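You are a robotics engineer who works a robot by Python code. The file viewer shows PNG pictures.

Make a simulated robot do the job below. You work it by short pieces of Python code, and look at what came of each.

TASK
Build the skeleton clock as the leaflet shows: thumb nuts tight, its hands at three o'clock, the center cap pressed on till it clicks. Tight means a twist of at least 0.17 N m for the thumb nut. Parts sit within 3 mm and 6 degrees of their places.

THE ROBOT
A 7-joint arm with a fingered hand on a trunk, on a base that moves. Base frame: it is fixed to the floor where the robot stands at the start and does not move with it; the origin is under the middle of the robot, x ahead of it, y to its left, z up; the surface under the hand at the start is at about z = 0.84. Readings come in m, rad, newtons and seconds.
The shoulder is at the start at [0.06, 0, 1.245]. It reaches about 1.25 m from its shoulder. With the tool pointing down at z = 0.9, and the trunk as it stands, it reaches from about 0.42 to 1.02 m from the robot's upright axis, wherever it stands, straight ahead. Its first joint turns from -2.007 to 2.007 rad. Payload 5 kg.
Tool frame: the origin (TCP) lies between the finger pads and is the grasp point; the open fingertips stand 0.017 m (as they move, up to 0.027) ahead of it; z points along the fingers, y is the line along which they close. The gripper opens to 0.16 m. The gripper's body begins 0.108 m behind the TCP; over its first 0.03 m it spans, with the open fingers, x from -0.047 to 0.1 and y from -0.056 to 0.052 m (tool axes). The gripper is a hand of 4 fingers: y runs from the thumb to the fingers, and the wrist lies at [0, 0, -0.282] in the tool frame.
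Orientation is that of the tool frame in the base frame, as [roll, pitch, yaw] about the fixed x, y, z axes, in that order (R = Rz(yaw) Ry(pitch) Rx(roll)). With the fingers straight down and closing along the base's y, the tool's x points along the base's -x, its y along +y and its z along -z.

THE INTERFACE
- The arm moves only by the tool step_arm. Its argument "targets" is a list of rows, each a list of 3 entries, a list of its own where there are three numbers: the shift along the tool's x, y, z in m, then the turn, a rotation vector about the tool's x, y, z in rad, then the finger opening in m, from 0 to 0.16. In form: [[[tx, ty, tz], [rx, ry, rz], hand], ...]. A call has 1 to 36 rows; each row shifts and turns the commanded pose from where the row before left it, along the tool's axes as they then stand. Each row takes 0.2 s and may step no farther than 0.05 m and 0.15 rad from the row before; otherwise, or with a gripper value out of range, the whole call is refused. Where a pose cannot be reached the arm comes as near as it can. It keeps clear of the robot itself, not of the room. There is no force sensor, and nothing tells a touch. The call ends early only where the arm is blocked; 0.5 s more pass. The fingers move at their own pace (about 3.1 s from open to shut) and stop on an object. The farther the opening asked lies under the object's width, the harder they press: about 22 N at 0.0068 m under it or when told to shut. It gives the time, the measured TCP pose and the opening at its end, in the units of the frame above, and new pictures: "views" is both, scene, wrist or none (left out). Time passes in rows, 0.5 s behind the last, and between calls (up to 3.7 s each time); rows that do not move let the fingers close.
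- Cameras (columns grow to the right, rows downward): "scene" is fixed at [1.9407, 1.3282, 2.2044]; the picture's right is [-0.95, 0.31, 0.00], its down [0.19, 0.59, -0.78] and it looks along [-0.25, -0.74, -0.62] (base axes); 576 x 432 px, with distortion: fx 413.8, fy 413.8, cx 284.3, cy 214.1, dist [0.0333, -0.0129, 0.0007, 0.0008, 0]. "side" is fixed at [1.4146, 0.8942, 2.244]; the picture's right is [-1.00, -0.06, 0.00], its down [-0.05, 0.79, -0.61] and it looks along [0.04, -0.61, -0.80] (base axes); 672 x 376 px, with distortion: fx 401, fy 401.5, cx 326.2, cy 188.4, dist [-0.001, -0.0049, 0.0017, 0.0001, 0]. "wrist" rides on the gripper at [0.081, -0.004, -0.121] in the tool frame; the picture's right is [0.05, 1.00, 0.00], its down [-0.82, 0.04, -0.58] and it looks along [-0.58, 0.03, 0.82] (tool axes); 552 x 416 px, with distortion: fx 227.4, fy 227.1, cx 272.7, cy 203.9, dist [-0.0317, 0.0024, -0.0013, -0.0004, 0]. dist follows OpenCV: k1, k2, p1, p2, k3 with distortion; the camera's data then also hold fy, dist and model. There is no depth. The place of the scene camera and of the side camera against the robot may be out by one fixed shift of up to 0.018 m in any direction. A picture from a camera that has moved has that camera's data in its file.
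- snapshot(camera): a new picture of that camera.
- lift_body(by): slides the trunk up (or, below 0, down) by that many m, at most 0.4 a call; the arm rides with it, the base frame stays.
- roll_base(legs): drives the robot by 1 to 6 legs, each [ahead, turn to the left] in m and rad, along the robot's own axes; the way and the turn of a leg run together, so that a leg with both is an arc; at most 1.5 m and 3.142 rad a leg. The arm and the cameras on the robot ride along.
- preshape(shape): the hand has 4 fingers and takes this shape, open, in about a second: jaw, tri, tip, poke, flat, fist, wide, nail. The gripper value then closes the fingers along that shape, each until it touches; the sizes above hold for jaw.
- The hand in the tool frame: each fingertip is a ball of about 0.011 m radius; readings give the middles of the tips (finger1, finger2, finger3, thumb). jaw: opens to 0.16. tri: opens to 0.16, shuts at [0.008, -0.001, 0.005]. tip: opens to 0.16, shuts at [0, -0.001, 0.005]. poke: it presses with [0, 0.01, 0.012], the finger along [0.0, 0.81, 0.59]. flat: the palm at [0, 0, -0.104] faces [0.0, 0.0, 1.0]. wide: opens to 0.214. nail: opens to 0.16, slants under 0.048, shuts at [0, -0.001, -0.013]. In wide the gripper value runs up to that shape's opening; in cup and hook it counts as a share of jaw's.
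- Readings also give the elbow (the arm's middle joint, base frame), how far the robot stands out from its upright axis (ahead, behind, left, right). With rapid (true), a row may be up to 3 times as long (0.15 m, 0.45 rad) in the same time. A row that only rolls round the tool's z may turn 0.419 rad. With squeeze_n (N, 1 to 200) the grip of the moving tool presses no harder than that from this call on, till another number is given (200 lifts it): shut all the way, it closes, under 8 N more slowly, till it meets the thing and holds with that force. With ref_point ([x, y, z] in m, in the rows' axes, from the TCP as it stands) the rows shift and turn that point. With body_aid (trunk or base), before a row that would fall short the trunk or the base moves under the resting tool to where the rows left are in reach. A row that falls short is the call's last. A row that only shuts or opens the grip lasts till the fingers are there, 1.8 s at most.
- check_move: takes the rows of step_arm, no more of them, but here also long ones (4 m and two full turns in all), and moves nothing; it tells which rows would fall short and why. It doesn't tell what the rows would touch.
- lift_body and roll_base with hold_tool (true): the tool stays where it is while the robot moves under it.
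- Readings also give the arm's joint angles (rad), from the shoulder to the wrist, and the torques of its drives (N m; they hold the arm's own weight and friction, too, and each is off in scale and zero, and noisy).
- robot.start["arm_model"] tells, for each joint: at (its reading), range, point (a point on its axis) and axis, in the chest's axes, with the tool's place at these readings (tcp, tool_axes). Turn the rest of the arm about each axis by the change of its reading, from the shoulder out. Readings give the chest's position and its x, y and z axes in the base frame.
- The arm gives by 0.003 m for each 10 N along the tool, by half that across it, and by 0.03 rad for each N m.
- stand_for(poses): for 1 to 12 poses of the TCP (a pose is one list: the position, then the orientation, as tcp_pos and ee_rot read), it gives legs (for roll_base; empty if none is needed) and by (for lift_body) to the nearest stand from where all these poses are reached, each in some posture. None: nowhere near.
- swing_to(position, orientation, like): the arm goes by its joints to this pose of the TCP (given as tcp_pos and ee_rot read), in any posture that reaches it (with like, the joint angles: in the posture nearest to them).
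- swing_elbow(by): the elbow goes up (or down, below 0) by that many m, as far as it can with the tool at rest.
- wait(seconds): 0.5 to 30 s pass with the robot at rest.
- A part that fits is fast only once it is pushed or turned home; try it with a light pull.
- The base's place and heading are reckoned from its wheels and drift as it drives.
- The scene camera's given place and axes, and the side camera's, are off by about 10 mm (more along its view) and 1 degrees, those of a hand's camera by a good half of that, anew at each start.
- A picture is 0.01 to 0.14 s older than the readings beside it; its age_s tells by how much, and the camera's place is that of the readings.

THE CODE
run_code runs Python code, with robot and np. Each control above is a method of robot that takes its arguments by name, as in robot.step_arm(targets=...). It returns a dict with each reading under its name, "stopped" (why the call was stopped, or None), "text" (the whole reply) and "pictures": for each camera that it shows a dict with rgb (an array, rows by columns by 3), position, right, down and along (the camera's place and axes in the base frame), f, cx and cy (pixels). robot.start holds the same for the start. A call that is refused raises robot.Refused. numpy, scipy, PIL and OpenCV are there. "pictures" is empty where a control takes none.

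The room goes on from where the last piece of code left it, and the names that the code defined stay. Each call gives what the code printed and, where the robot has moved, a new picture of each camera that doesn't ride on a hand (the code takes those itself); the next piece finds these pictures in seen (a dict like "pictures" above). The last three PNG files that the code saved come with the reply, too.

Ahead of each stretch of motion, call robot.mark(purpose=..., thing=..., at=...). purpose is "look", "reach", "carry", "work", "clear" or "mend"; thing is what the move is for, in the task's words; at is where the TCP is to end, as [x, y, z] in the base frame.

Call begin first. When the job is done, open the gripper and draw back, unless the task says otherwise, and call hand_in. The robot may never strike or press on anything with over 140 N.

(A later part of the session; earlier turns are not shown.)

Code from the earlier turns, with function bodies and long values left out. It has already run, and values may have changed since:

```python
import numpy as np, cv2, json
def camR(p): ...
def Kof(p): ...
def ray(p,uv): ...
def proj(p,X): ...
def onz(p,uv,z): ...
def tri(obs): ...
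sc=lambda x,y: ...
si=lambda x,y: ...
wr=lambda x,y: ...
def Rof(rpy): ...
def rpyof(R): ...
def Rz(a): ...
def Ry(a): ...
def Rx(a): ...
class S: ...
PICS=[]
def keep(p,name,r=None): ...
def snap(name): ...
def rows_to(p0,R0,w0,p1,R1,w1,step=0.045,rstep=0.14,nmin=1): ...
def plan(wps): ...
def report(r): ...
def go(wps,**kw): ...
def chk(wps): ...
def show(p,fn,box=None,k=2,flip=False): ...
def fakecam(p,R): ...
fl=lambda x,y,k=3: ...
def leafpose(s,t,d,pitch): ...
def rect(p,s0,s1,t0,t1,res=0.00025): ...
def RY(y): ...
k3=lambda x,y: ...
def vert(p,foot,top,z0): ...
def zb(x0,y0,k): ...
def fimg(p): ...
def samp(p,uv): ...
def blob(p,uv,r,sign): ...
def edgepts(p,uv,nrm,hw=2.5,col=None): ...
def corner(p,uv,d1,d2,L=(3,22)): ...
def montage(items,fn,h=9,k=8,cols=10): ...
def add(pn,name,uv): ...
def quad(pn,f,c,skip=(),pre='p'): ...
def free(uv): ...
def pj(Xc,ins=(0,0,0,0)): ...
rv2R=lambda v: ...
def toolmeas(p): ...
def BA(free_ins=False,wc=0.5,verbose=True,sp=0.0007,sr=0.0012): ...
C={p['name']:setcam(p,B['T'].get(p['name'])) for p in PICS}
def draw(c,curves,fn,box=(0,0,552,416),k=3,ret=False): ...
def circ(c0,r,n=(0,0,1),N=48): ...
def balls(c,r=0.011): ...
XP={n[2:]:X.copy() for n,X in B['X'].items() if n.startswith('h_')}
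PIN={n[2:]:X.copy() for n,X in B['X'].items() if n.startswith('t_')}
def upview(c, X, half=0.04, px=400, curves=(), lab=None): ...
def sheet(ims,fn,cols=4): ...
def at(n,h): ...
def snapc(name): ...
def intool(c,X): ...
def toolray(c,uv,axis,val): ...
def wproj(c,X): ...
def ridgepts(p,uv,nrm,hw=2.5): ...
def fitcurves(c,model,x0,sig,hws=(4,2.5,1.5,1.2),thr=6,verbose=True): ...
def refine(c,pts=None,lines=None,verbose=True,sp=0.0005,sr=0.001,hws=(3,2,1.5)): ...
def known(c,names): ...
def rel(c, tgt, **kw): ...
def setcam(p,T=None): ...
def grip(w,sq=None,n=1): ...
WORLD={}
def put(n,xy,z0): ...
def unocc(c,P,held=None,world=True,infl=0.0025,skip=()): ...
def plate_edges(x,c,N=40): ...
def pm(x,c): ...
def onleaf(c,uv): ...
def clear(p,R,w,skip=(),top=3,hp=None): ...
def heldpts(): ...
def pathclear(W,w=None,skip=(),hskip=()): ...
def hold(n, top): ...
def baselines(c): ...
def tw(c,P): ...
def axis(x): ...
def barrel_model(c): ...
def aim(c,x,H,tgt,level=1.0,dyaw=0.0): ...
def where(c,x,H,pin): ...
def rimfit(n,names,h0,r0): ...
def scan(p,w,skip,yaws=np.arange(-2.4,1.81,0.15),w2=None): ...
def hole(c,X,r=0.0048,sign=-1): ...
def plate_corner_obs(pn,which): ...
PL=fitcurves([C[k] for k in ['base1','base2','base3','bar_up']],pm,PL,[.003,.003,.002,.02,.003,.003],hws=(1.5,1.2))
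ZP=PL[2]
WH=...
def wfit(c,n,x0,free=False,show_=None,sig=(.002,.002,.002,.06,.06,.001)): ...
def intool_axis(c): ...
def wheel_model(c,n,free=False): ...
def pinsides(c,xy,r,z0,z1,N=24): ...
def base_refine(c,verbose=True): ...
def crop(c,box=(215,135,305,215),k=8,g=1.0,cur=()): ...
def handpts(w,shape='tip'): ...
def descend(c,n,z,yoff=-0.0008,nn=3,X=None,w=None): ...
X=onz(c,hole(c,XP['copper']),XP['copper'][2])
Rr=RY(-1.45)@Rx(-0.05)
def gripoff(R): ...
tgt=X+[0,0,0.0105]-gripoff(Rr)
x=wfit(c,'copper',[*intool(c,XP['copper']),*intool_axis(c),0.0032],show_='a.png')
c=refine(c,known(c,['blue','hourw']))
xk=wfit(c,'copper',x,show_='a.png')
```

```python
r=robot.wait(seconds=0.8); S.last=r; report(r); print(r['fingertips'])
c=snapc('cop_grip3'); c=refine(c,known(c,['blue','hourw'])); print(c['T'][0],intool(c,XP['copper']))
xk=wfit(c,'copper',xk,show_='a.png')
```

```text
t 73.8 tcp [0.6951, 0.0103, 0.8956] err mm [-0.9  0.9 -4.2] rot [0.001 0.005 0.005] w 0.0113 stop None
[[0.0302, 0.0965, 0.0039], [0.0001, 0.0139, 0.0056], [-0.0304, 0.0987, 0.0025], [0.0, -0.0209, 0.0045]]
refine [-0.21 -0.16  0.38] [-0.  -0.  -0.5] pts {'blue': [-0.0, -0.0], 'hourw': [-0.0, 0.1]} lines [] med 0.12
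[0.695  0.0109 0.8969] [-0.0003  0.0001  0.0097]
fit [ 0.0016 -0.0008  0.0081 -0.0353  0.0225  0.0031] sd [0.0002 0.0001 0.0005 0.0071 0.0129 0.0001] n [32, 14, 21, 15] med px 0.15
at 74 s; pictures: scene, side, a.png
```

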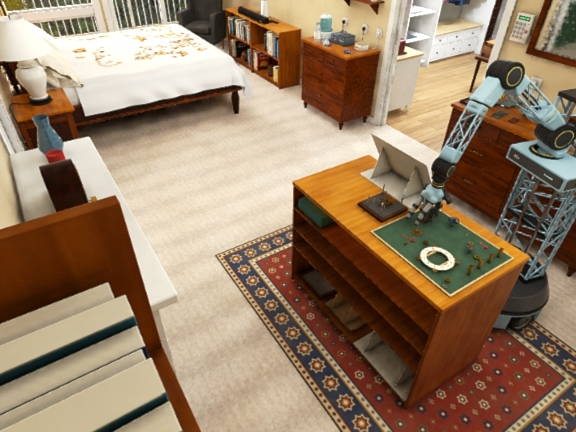

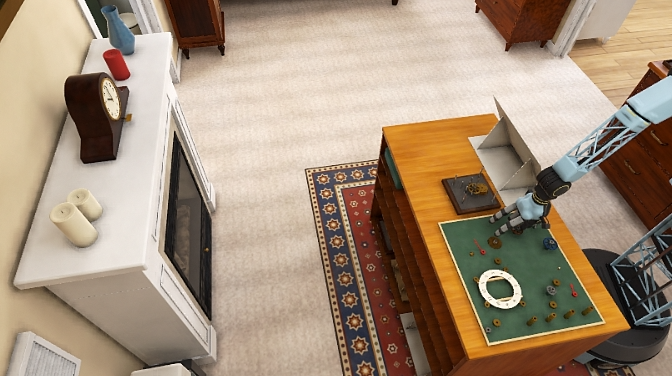

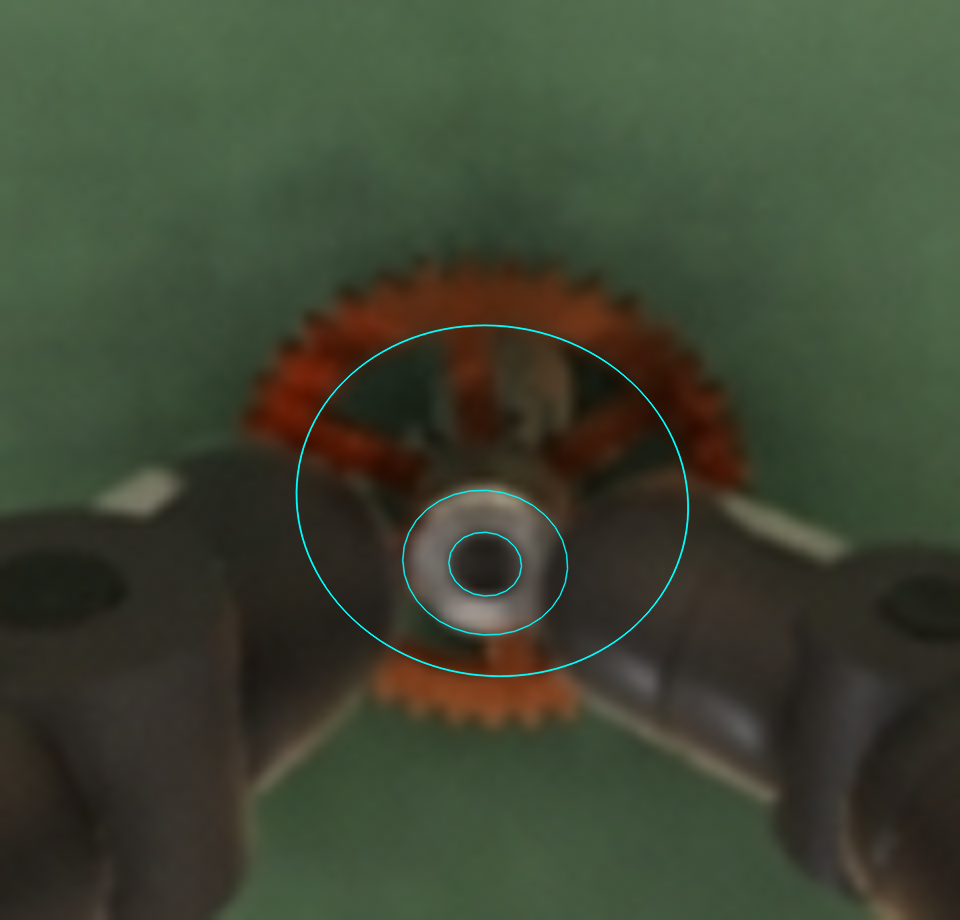

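```python
print(S.last['text'])
for p in PICS[-7:]: print(p['name'],p['width'],p['tips'].tolist())
c=snapc('cop_grip4'); draw(c,balls(c),'a.png',k=3)
```

```text
time_s: 73.8
tcp_pos: [0.6951, 0.0103, 0.8956]
ee_rot: [3.096, -0.002, 1.697]
width: 0.0113
shape: tip
fingertips: [[0.0302, 0.0965, 0.0039], [0.0001, 0.0139, 0.0056], [-0.0304, 0.0987, 0.0025], [0.0, -0.0209, 0.0045]]
joint angles: [0.171, 0.81, 0.234, 1.885, -0.377, 0.452, 0.202]
joint torques: [-2.1, -28.14, 3.39, -3.53, -0.14, -0.6, -0.02]
elbow: [0.4446, -0.0518, 1.5614]
trunk travel left (down, up): [-0.6, 0.39]
robot x, y, heading: [0.0021, 0.0003, -0.002]
stands out: [0.811, 0.312, 0.35, 0.35]
chest position: [-0.008, 0.0004, 1.2471]
chest axes: [[1.0, 0.0, 0.007], [0.0, 1.0, 0.0], [-0.007, 0.0, 1.0]]
cop_pre 0.0289 [[0.0299, 0.1252, -0.0144], [0.0001, 0.025, 0.0065], [-0.0291, 0.1256, -0.015], [0.0, -0.0277, 0.0042]]
cop_down 0.0231 [[0.0298, 0.123, -0.0146], [0.0009, 0.0176, 0.0052], [-0.0292, 0.1245, -0.0136], [-0.0001, -0.0245, 0.0026]]
cop_grip 0.0205 [[0.0293, 0.1247, -0.0145], [-0.0002, 0.0213, 0.0056], [-0.0301, 0.1247, -0.0151], [0.0001, -0.0233, 0.0041]]
cop_lift 0.0209 [[0.0293, 0.1247, -0.0145], [-0.0001, 0.0215, 0.0067], [-0.0301, 0.1247, -0.0151], [0.0002, -0.0237, 0.0036]]
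cop_down2 0.0187 [[0.0293, 0.1247, -0.0145], [-0.0003, 0.0191, 0.0071], [-0.03, 0.1244, -0.0146], [0.0007, -0.0228, 0.0048]]
cop_grip2 0.0113 [[0.0296, 0.1139, -0.0073], [0.0001, 0.0139, 0.0056], [-0.0299, 0.1115, -0.0044], [0.0, -0.0209, 0.0045]]
cop_grip3 0.0113 [[0.0302, 0.0965, 0.0039], [0.0001, 0.0139, 0.0056], [-0.0304, 0.0987, 0.0025], [0.0, -0.0209, 0.0045]]
at 74 s; pictures: a.png
```

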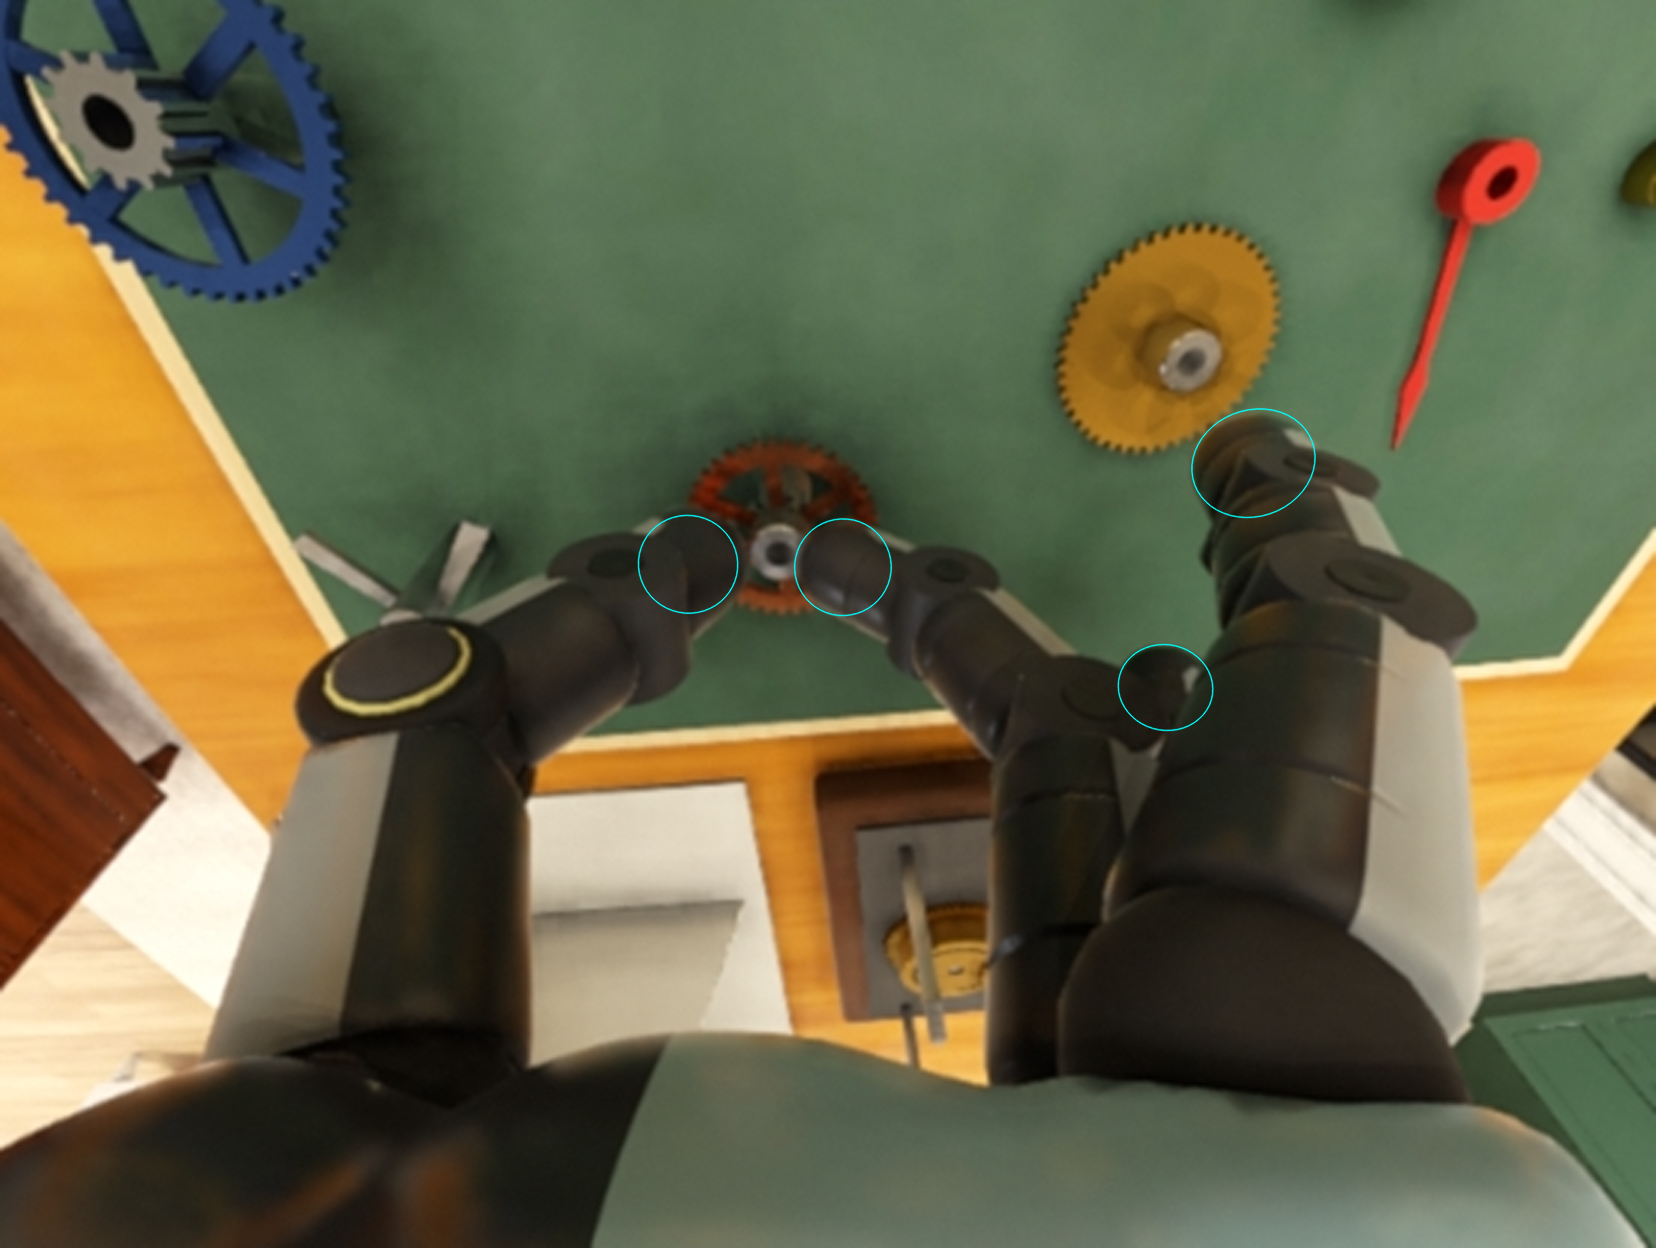

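```python
robot.mark(purpose='mend',thing='copper wheel',at=[*XP['copper'][:2],0.8825])
grip(0.06)
c=snapc('cop_open'); c=refine(c,known(c,['blue','hourw'])); print(S.last['fingertips'])
X=onz(c,hole(c,XP['copper']),XP['copper'][2]); print(X-XP['copper']); XP['copper']=X
x=wfit(c,'copper',[*intool(c,XP['copper']),*intool_axis(c),0.0032],show_='a.png'); print(intool_axis(c))
for dz in (0,0.003):
  for yw in np.arange(-1.95,-1.6,0.05): print(dz,round(yw,2),clear(np.r_[PIN['third'][:2],ZP+0.0266+0.0067+dz],RY(yw)@Rx(-0.03),0.043,skip=['copper','pin_third'],top=3))
```

```text
t 74.8 tcp [0.6954, 0.0103, 0.8958] err mm [-0.6  0.9 -4. ] rot [0.001 0.002 0.006] w 0.059 stop None
tips [0.0001, 0.0393, 0.0061] [-0.0003, -0.042, 0.0038]
refine [-0.23 -0.16  0.46] [-0.1 -0.  -1. ] pts {'blue': [-0.0, -0.1], 'hourw': [-0.0, 0.2]} lines [] med 0.19
[[0.03, 0.1253, -0.0154], [0.0001, 0.0393, 0.0061], [-0.031, 0.1236, -0.0152], [-0.0003, -0.042, 0.0038]]
[0.0008 0.0001 0.    ]
fit [-0.      0.0007  0.0099 -0.0081 -0.042   0.0032] sd [0.0001 0.0001 0.0003 0.0058 0.0059 0.0001] n [45, 56, 21, 15] med px 0.1
[-0.0017 -0.0479]
0 -1.95 [(-1.0, 'pin_esc', 'f20'), (0.3, 'pin_sTR', 'f31'), (8.1, 'centre', 'th0')]
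0 -1.9 [(0.6, 'pin_esc', 'f20'), (2.5, 'pin_sTR', 'f31'), (6.9, 'centre', 'th0')]
0 -1.85 [(2.1, 'pin_esc', 'f20'), (5.5, 'pin_sTR', 'f31'), (5.6, 'centre', 'th0')]
0 -1.8 [(3.6, 'pin_esc', 'f20'), (4.4, 'centre', 'th0'), (8.7, 'pin_sTR', 'f31')]
0 -1.75 [(3.1, 'centre', 'th0'), (5.2, 'pin_esc', 'f20'), (12.3, 'pin_sTR', 'f31')]
0 -1.7 [(1.8, 'centre', 'th0'), (6.7, 'pin_esc', 'f20'), (13.0, 'pin_sBL', 'th1')]
0 -1.65 [(0.6, 'centre', 'th0'), (8.2, 'pin_esc', 'f20'), (12.6, 'barrel', 'th0')]
0.003 -1.95 [(-1.0, 'pin_esc', 'f20'), (2.5, 'pin_sTR', 'f31'), (9.2, 'centre', 'th0')]
0.003 -1.9 [(0.6, 'pin_esc', 'f20'), (4.4, 'pin_sTR', 'f31'), (8.1, 'centre', 'th0')]
0.003 -1.85 [(2.1, 'pin_esc', 'f20'), (6.9, 'centre', 'th0'), (7.2, 'pin_sTR', 'f31')]
0.003 -1.8 [(3.6, 'pin_esc', 'f20'), (5.7, 'centre', 'th0'), (10.6, 'pin_sTR', 'f31')]
0.003 -1.75 [(4.5, 'centre', 'th0'), (5.2, 'pin_esc', 'f20'), (14.0, 'pin_sBL', 'th1')]
0.003 -1.7 [(3.4, 'centre', 'th0'), (6.7, 'pin_esc', 'f20'), (14.6, 'pin_sBL', 'th1')]
0.003 -1.65 [(2.2, 'centre', 'th0'), (8.2, 'pin_esc', 'f20'), (14.2, 'barrel', 'th0')]
at 75 s; pictures: scene, side, a.png
```

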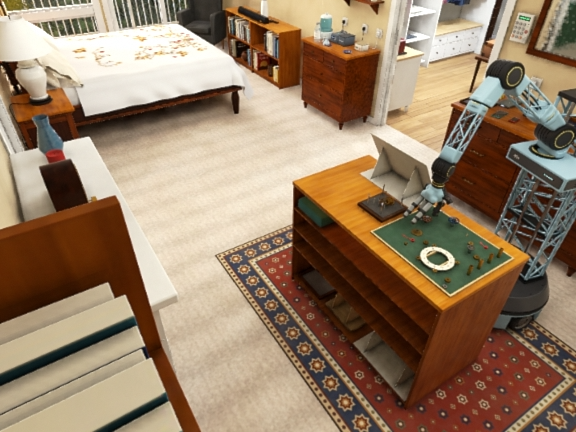

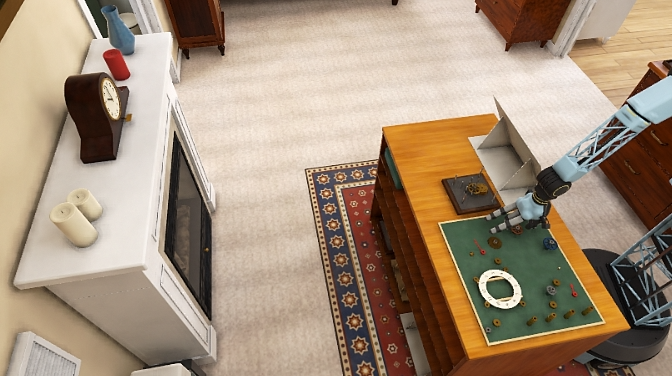

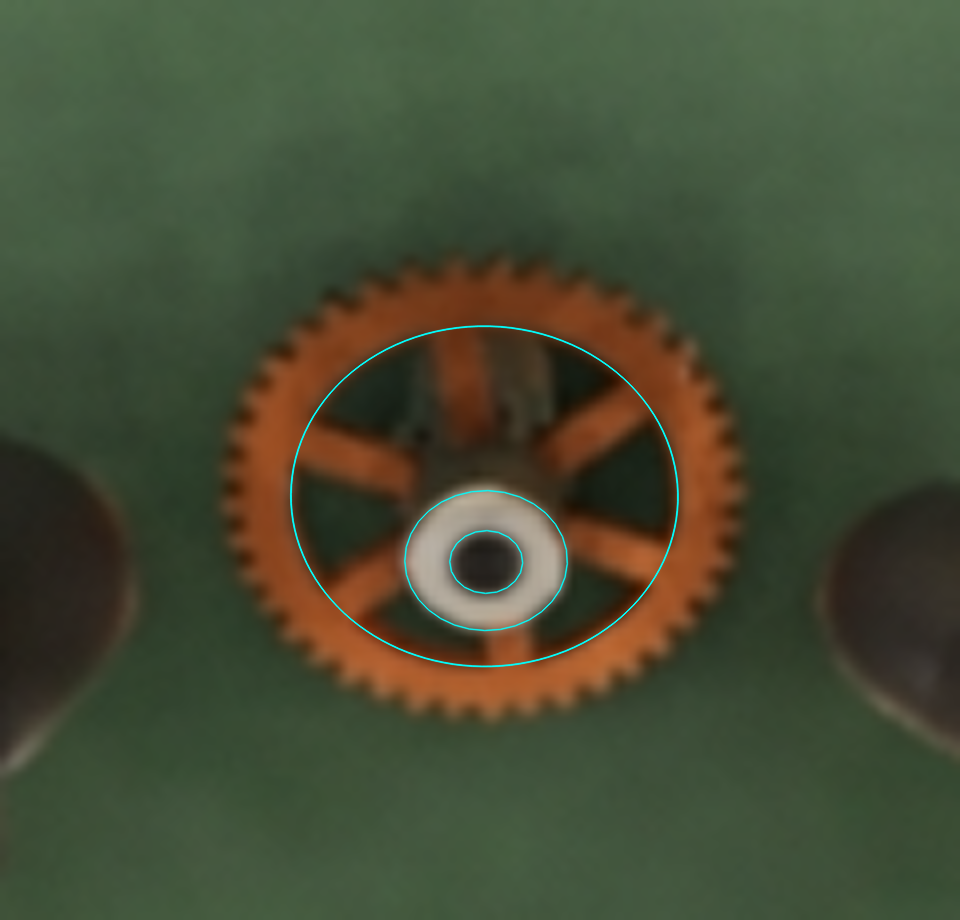

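```python
Rr=RY(-1.45)@Rx(-0.03)
tgt=XP['copper']+[0,0,-0.0114]-Rr@np.array([0,0.0,0.0062])
go([dict(p=S.p+(tgt-c['T'][0]),R=Rr,n=3)])
c=snapc('cop_down3'); c=refine(c,known(c,['hourw'])); 
x=wfit(c,'copper',[*intool(c,XP['copper']),*intool_axis(c),0.0032]); rimc=x[:3]+axis(x)*0.0114; print('rim centre',rimc,intool(c,XP['copper']-[0,0,0.0114]))
if abs(rimc[0])<0.001 and abs(rimc[1])<0.0015 and 0.0045<rimc[2]<0.008:
    grip(0.0,6,n=3); print(S.last['fingertips'])
    c=snapc('cop_grip5'); xk=wfit(c,'copper',x,show_='a.png')
```

```text
t 75.7 tcp [0.6979, 0.0097, 0.8806] err mm [ 0.9  0.5 -4. ] rot [-0.     0.003  0.004] w 0.0593 stop None
refine [ 0.36 -0.26  0.28] [ 0.  -0.1 -0.1] pts {'hourw': [0.0, 0.1]} lines [] med 0.21
fit [ 0.0006 -0.0007 -0.0056 -0.0076 -0.0272  0.0032] sd [0.0001 0.0001 0.0003 0.005  0.0053 0.0001] n [47, 57, 21, 15] med px 0.11
rim centre [ 0.0006 -0.001   0.0058] [ 0.0008 -0.0018  0.0054]
t 77.8 tcp [0.6968, 0.0086, 0.8812] err mm [-0.2 -0.6 -3.4] rot [-0.     0.003  0.004] w 0.0409 stop None
tips [0.0001, 0.029, 0.0058] [0.0006, -0.0324, 0.0042]
[[0.0303, 0.0996, 0.0018], [0.0001, 0.029, 0.0058], [-0.0296, 0.1004, 0.0021], [0.0006, -0.0324, 0.0042]]
fit [ 0.0009 -0.0002 -0.0058 -0.0223 -0.0309  0.0032] sd [0.0001 0.0001 0.0003 0.005  0.0053 0.0001] n [46, 55, 21, 15] med px 0.1
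at 78 s; pictures: scene, side, a.png
```

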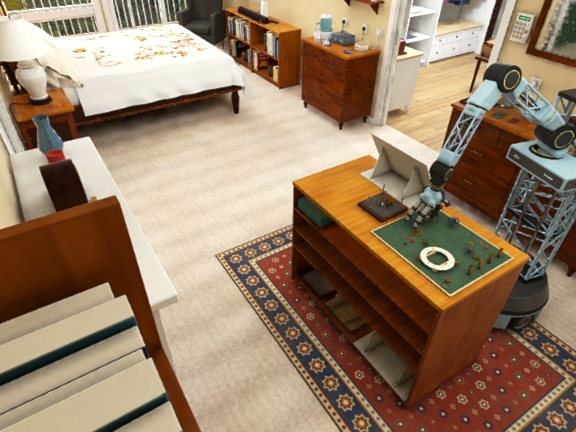

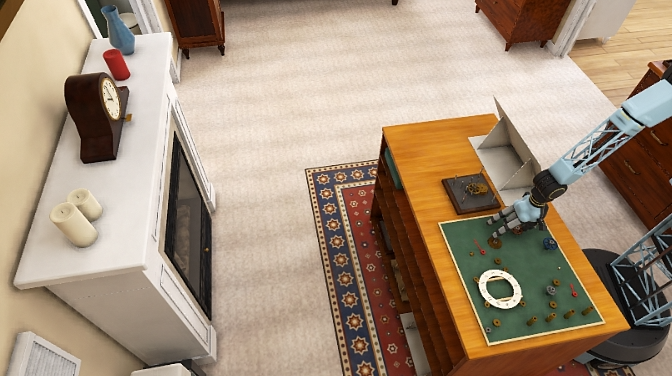

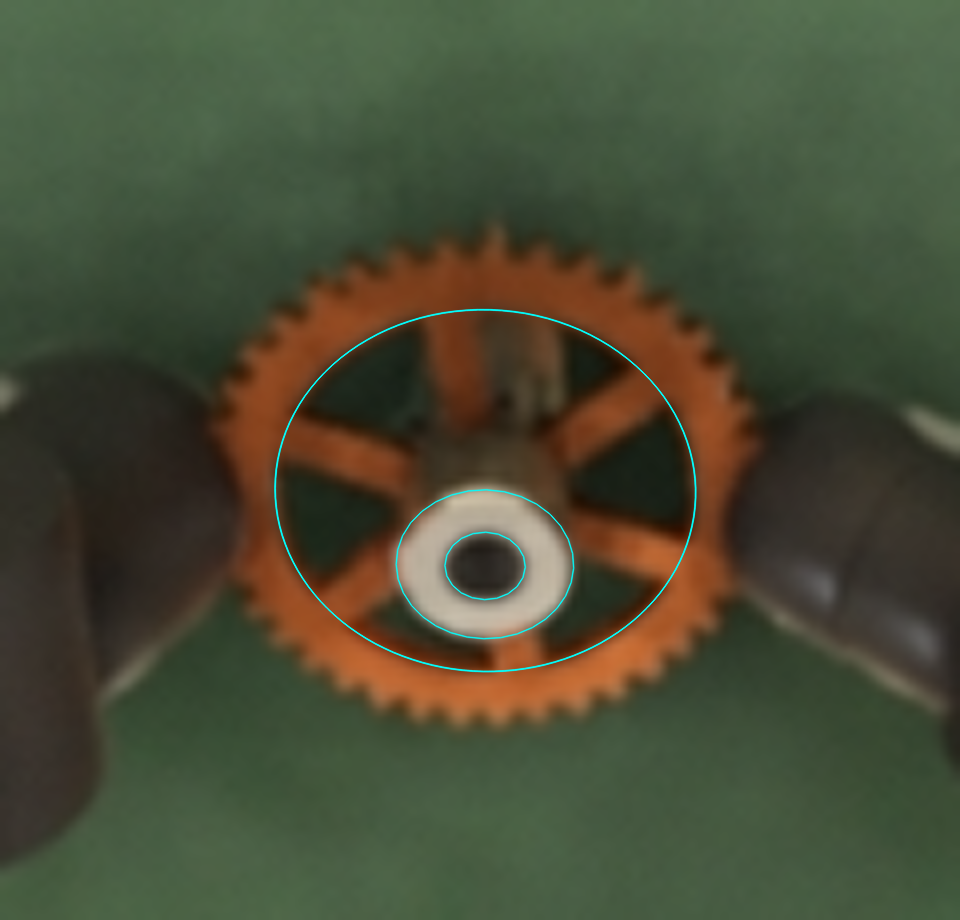

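```python
print([(p['name'],p['tips'][0].tolist()) for p in PICS if p['name'] in('bar_hover','bar_seat','cen_grip','cen_hover','cen_seat')])
_hp2=handpts
def handpts(w,shape='tip',spare=None):
    H,L=_hp2(w); sy=S.last['fingertips'][0][1] if spare is None else spare; f=np.clip((0.124-sy)/(0.124-0.09),0,1.5)
    A=np.array([(0.124,-0.014,0.011),(0.102,-0.0376,0.013),(0.0756,-0.068,0.0145),(0.035,-0.108,0.016)]); Bq=np.array([(0.09,0.007,0.011),(0.0817,-0.0245,0.013),(0.067,-0.0618,0.0145),(0.035,-0.108,0.016)]); cn=A+(Bq-A)*f
    for nm,sx in (('f1',1),('f3',-1)):
        k=[i for i,l in enumerate(L) if l[:2]==nm]; H[k]=[[sx*.03,*(cn[i]*(1-t)+cn[i+1]*t)] for i in range(3) for t in np.linspace(0,1,8)]
    return H,L
for yw in np.arange(-1.95,-1.6,0.05): print(round(yw,2),clear(np.r_[PIN['third'][:2],ZP+0.038-0.0058],RY(yw)@Rx(-0.03),0.041,skip=['copper','pin_third'],top=3))
WORLD.pop('copper'); hold('copper',xk[:3]); pc=PIN['third']; Rr=RY(-1.77)@Rx(-0.03)
W=[dict(p=S.p+[0,0,0.012],step=0.006),dict(p=S.p+[0.004,-0.002,0.05],step=0.02),dict(p=[0.79,-0.05,0.98],R=Rr),dict(p=[pc[0]+0.001,pc[1]+0.002,0.978],step=0.035),dict(p=[pc[0],pc[1]+0.001,0.948],step=0.012)]
pathclear(W)
```

```text
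[('bar_hover', [0.0301, 0.0975, 0.0043]), ('bar_seat', [0.0301, 0.0975, 0.0043]), ('cen_grip', [0.0305, 0.1163, -0.0065]), ('cen_hover', [0.0302, 0.1142, -0.0062]), ('cen_seat', [0.0296, 0.1147, -0.0058])]
-1.95 [(-13.8, 'pin_sTR', 'f31'), (-1.2, 'pin_esc', 'f20'), (7.2, 'centre', 'th0')]
-1.9 [(-9.6, 'pin_sTR', 'f31'), (0.3, 'pin_esc', 'f20'), (5.9, 'centre', 'th0')]
-1.85 [(-5.2, 'pin_sTR', 'f31'), (1.8, 'pin_esc', 'f20'), (4.7, 'centre', 'th0')]
-1.8 [(-1.0, 'pin_sTR', 'f31'), (3.3, 'pin_esc', 'f20'), (3.4, 'centre', 'th0')]
-1.75 [(2.1, 'centre', 'th0'), (3.1, 'pin_sTR', 'f31'), (4.8, 'pin_esc', 'f20')]
-1.7 [(0.9, 'centre', 'th0'), (6.3, 'pin_esc', 'f20'), (7.4, 'pin_sTR', 'f31')]
-1.65 [(-0.4, 'centre', 'th0'), (7.8, 'pin_esc', 'f20'), (11.6, 'pin_sTR', 'f31')]
[0.697 0.009 0.897] (12.7, 'anchor', 'th0') (35.3, 'anchor', 'held')
[0.701 0.007 0.935] (21.9, 'anchor', 'th0') (40.7, 'anchor', 'held')
[ 0.79 -0.05  0.98] (39.5, 'pin_sTL', 'f30') (64.6, 'anchor', 'held')
[ 0.851 -0.146  0.978] (32.1, 'pin_ctr', 'th0') (19.7, 'pin_ctr', 'held')
[ 0.85  -0.147  0.948] (19.0, 'pin_sTR', 'f30') (10.0, 'pin_ctr', 'held')
at 78 s; pictures: none, as the robot has not moved
```

```python
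Rr=RY(-1.73)@Rx(-0.03); W[2]['R']=Rr
robot.mark(purpose='carry',thing='copper wheel',at=[pc[0],pc[1],0.899])
go(W); c=snapc('cop_hover'); c=base_refine(c)
xk=wfit(c,'copper',xk,show_='b.png'); where(c,xk,WH['copper']['H'],PIN['third'])
draw(c,plate_edges(PL,c)+[[X] for X in PIN.values()],'a.png',box=(100,0,450,340),k=4)
```

```text
t 81.0 tcp [0.8494, -0.1445, 0.9444] err mm [-0.7  2.5 -3.6] rot [0.005 0.005 0.005] w 0.0409 stop None
refine [-0.11 -0.34 -0.55] [-0.6 -0.8  0.5] pts {} lines [40, 29, 18, 19, 7] med 0.27
fit [ 0.0016 -0.0001 -0.0066 -0.0437 -0.0365  0.0032] sd [0.0002 0.0001 0.0003 0.005  0.0059 0.0001] n [43, 52, 21, 15] med px 0.14
bottom-pin mm [-0.88  4.43 12.46] top-pin [-0.24  5.91] tilt [-0.017 -0.039] bottom above plate 48.0
at 81 s; pictures: scene, side, b.png, a.png
```

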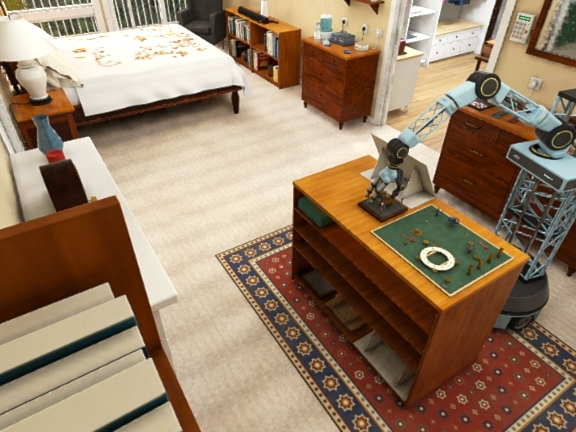

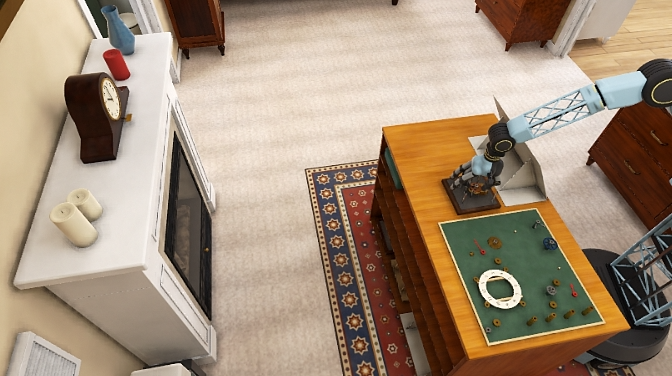

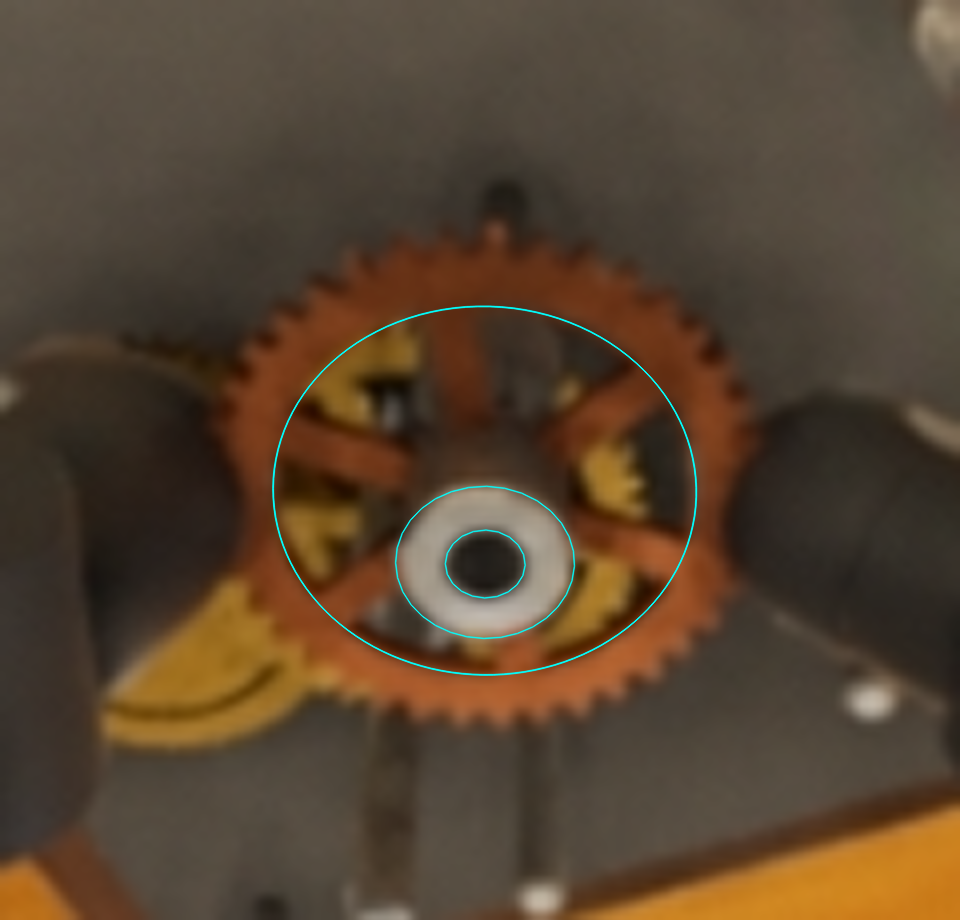

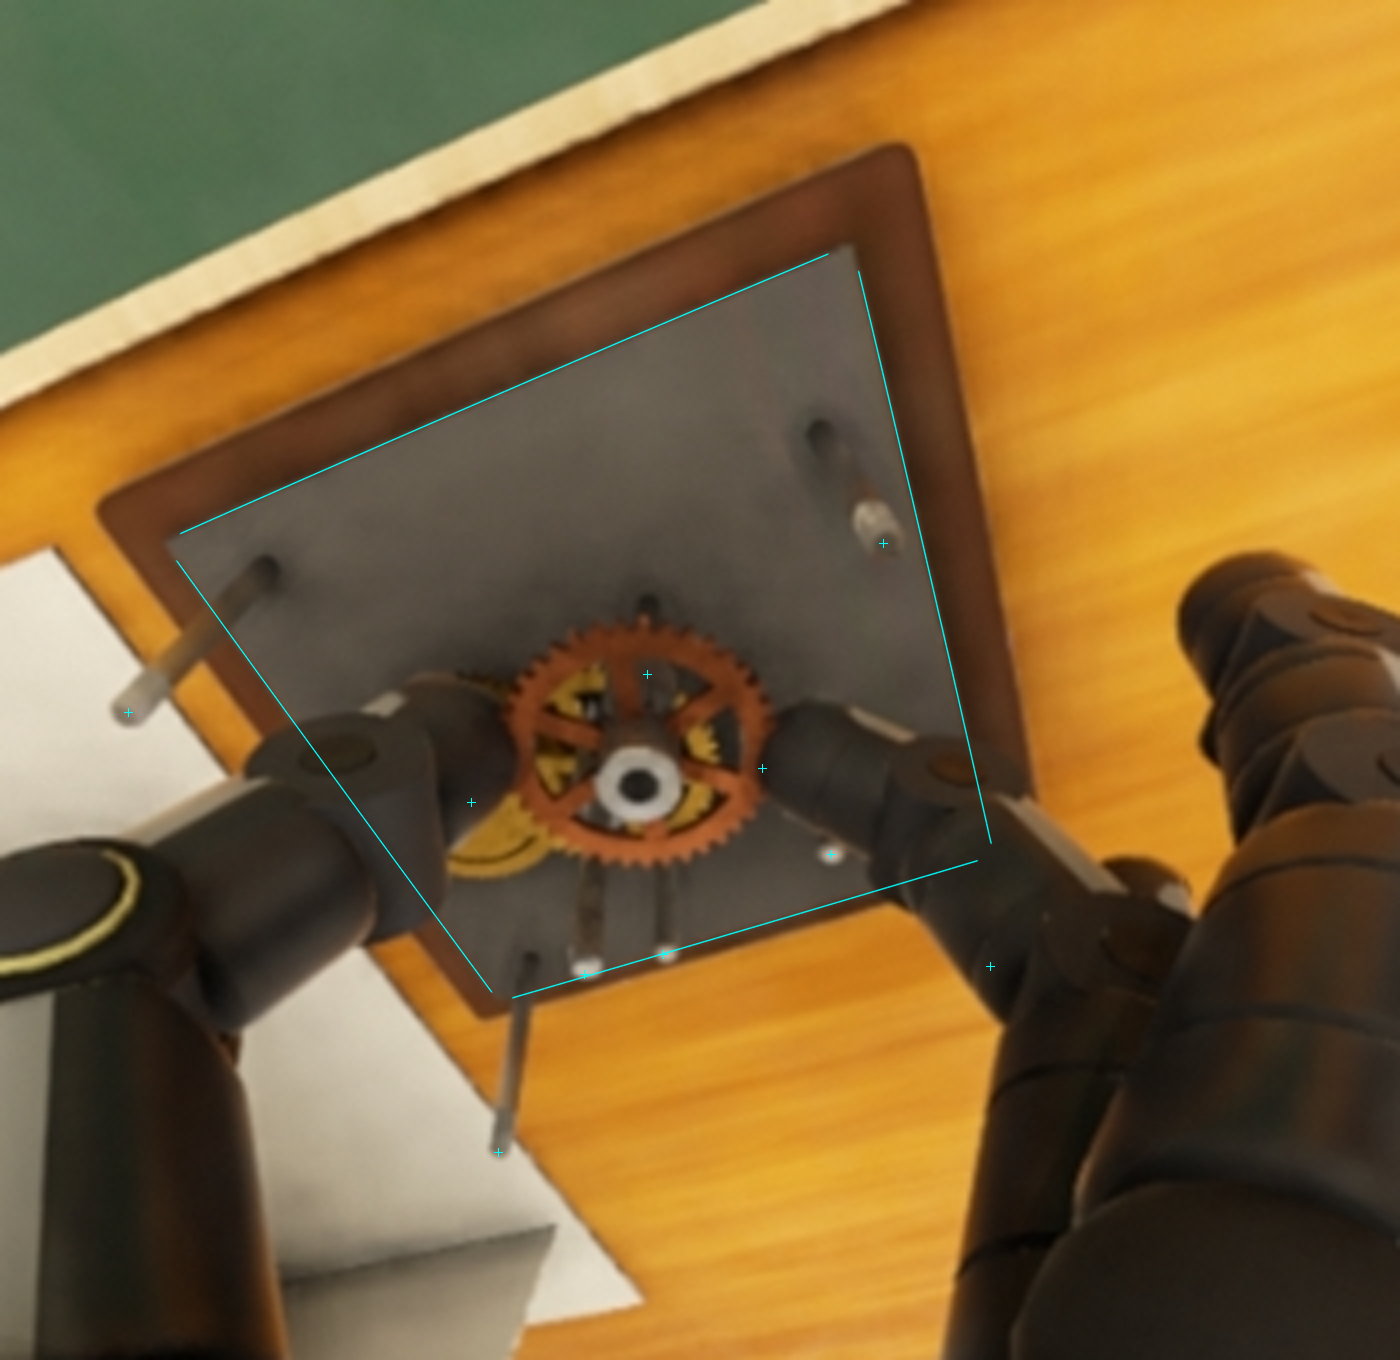

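```python
xk0=wfit(C['cop_grip5'],'copper',xk); xk=(xk+2*xk0)/3
go([dict(aim(c,xk,0.038,PIN['third']+[0,0,0.003],level=1.0),n=3)])
c=snapc('cop_low'); c=base_refine(c); where(c,xk,0.038,PIN['third'])
x=wfit(c,'copper',xk); where(c,x,0.038,PIN['third'])
sheet([crop(C['cop_grip5'],g=1.3,box=(215,145,305,225)),crop(c,g=1.3,box=(215,145,305,225))],'a.png',2)
```

```text
fit [ 0.0008 -0.0002 -0.0058 -0.0222 -0.0307  0.0032] sd [0.0001 0.0001 0.0003 0.005  0.0053 0.0001] n [45, 55, 21, 15] med px 0.1
t 82.5 tcp [0.8501, -0.1498, 0.9356] err mm [-0.4  2.5 -3.5] rot [-0.002 -0.     0.   ] w 0.0409 stop None
refine [-0.39 -0.53  0.33] [-0.5 -0.1  0. ] pts {} lines [40, 27, 19, 19, 6] med 0.26
bottom-pin mm [ 0.04 -0.34  3.05] top-pin [-0.1  -0.15] tilt [ 0.004 -0.005] bottom above plate 38.6
fit [ 0.0014 -0.0002 -0.0062 -0.0486 -0.035   0.0032] sd [0.0002 0.0001 0.0003 0.005  0.0057 0.0001] n [39, 49, 21, 15] med px 0.14
bottom-pin mm [-0.13 -0.76  3.25] top-pin [-0.07  0.15] tilt [-0.001 -0.024] bottom above plate 38.8
at 83 s; pictures: scene, side, a.png
```

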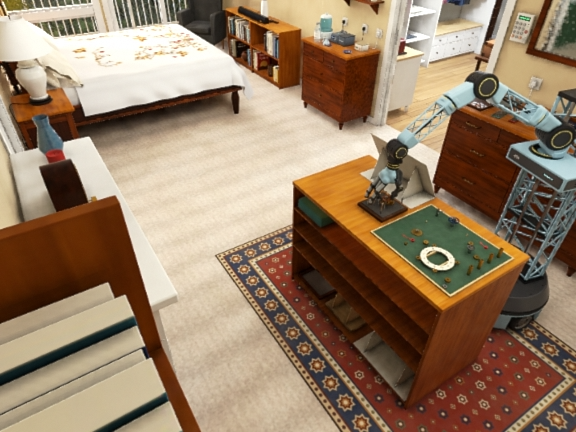

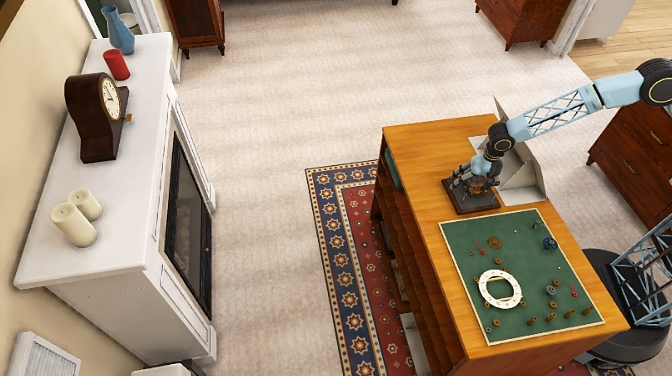

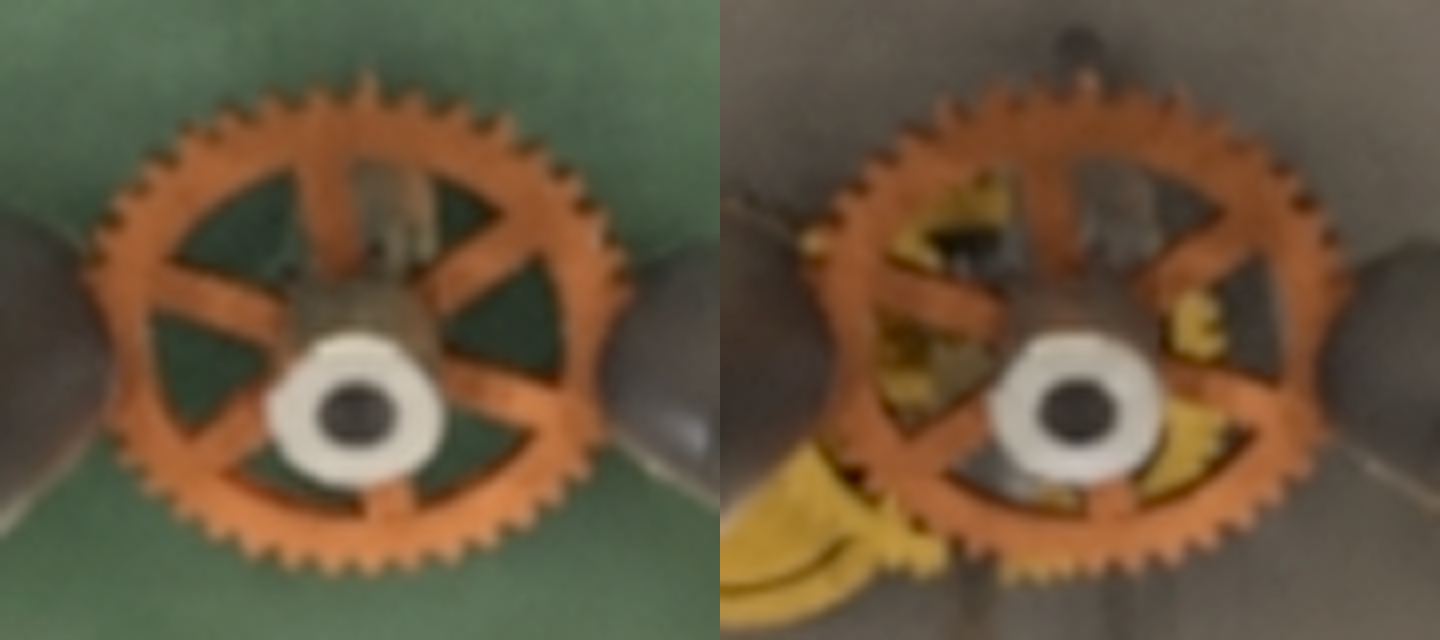

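```python
go([dict(p=S.p+[0,0.0005,-0.002]),dict(p=S.p+[0,0.0005,-0.010],n=3)])
c=snapc('cop_in'); c=base_refine(c)
x=wfit(c,'copper',xk); where(c,x,0.038,PIN['third'])
sheet([crop(C['cop_low'],g=1.3,box=(215,145,305,225)),crop(c,g=1.3,box=(215,145,305,225))],'a.png',2)
```

```text
t 83.7 tcp [0.8503, -0.1499, 0.9248] err mm [-0.2  1.9 -4.3] rot [-0.001  0.001 -0.001] w 0.0409 stop None
refine [-0.51 -0.81  0.57] [-0.9 -0.7  0.1] pts {} lines [40, 25, 20, 19, 7] med 0.33
fit [ 0.0004 -0.0002 -0.006   0.0284 -0.0314  0.0031] sd [0.0002 0.0001 0.0003 0.0045 0.0052 0.0001] n [48, 55, 21, 15] med px 0.13
bottom-pin mm [ 0.17  0.17 -7.46] top-pin [-0.34 -1.81] tilt [0.014 0.052] bottom above plate 28.1
at 84 s; pictures: scene, side, a.png
```

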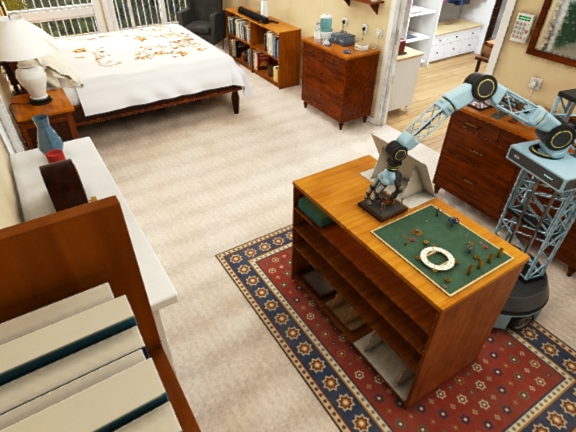

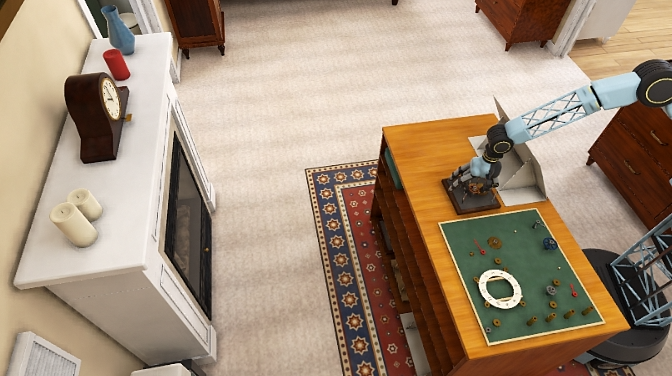

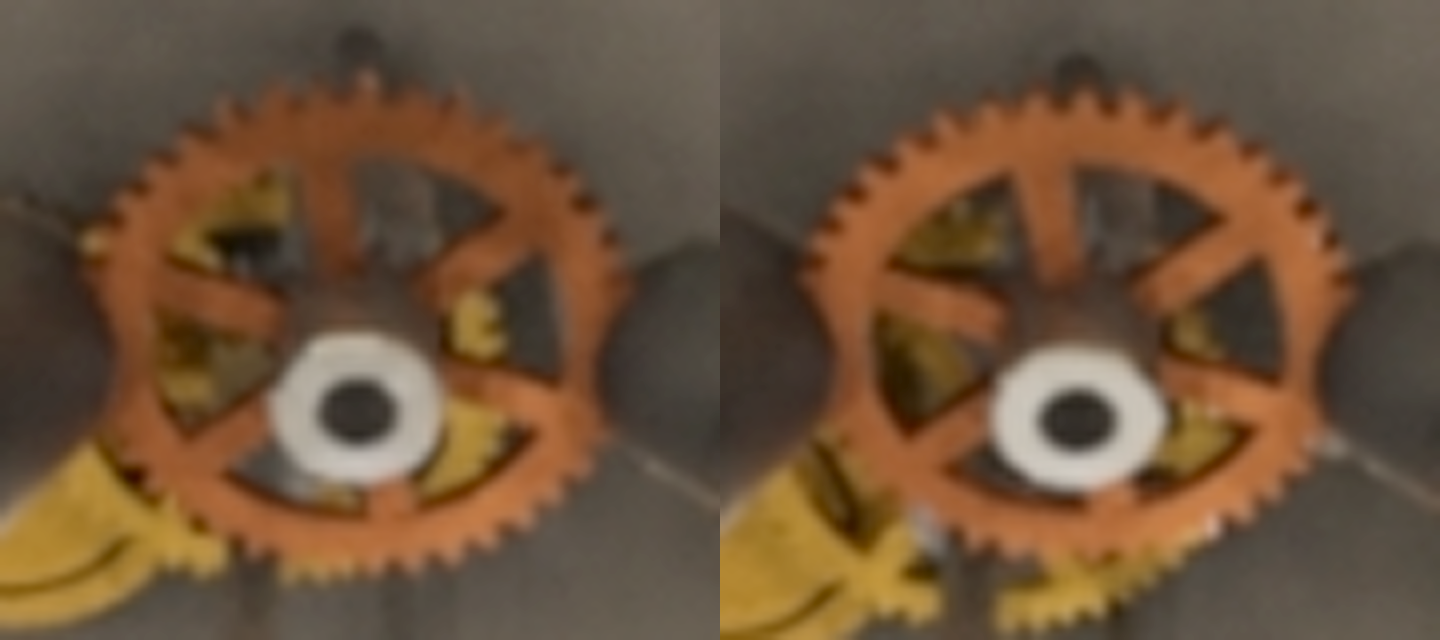

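```python
go([dict(p=S.p+[0.0002,0.0013,-0.004]),dict(p=S.p+[0.0002,0.0013,-0.0265],step=0.006)])
c=snapc('cop_seat'); c=base_refine(c)
x=wfit(c,'copper',xk); where(c,x,0.038,PIN['third'])
draw(c,plate_edges(PL,c),'a.png',box=(130,60,420,300),k=4)
```

```text
t 85.0 tcp [0.8508, -0.1491, 0.8985] err mm [ 0.1  1.4 -4.1] rot [-0.     0.002  0.   ] w 0.041 stop None
refine [-0.52 -0.02 -0.  ] [-0.9 -0.7  0.4] pts {} lines [40, 18, 21, 20, 13] med 0.3
fit [ 0.0007 -0.0002 -0.0054 -0.0403 -0.0316  0.0034] sd [0.0001 0.0001 0.0002 0.0042 0.0053 0.0001] n [46, 55, 21, 15] med px 0.1
bottom-pin mm [  0.29   0.04 -34.57] top-pin [0.24 0.63] tilt [ 0.001 -0.015] bottom above plate 1.0
at 85 s; pictures: scene, side, a.png
```

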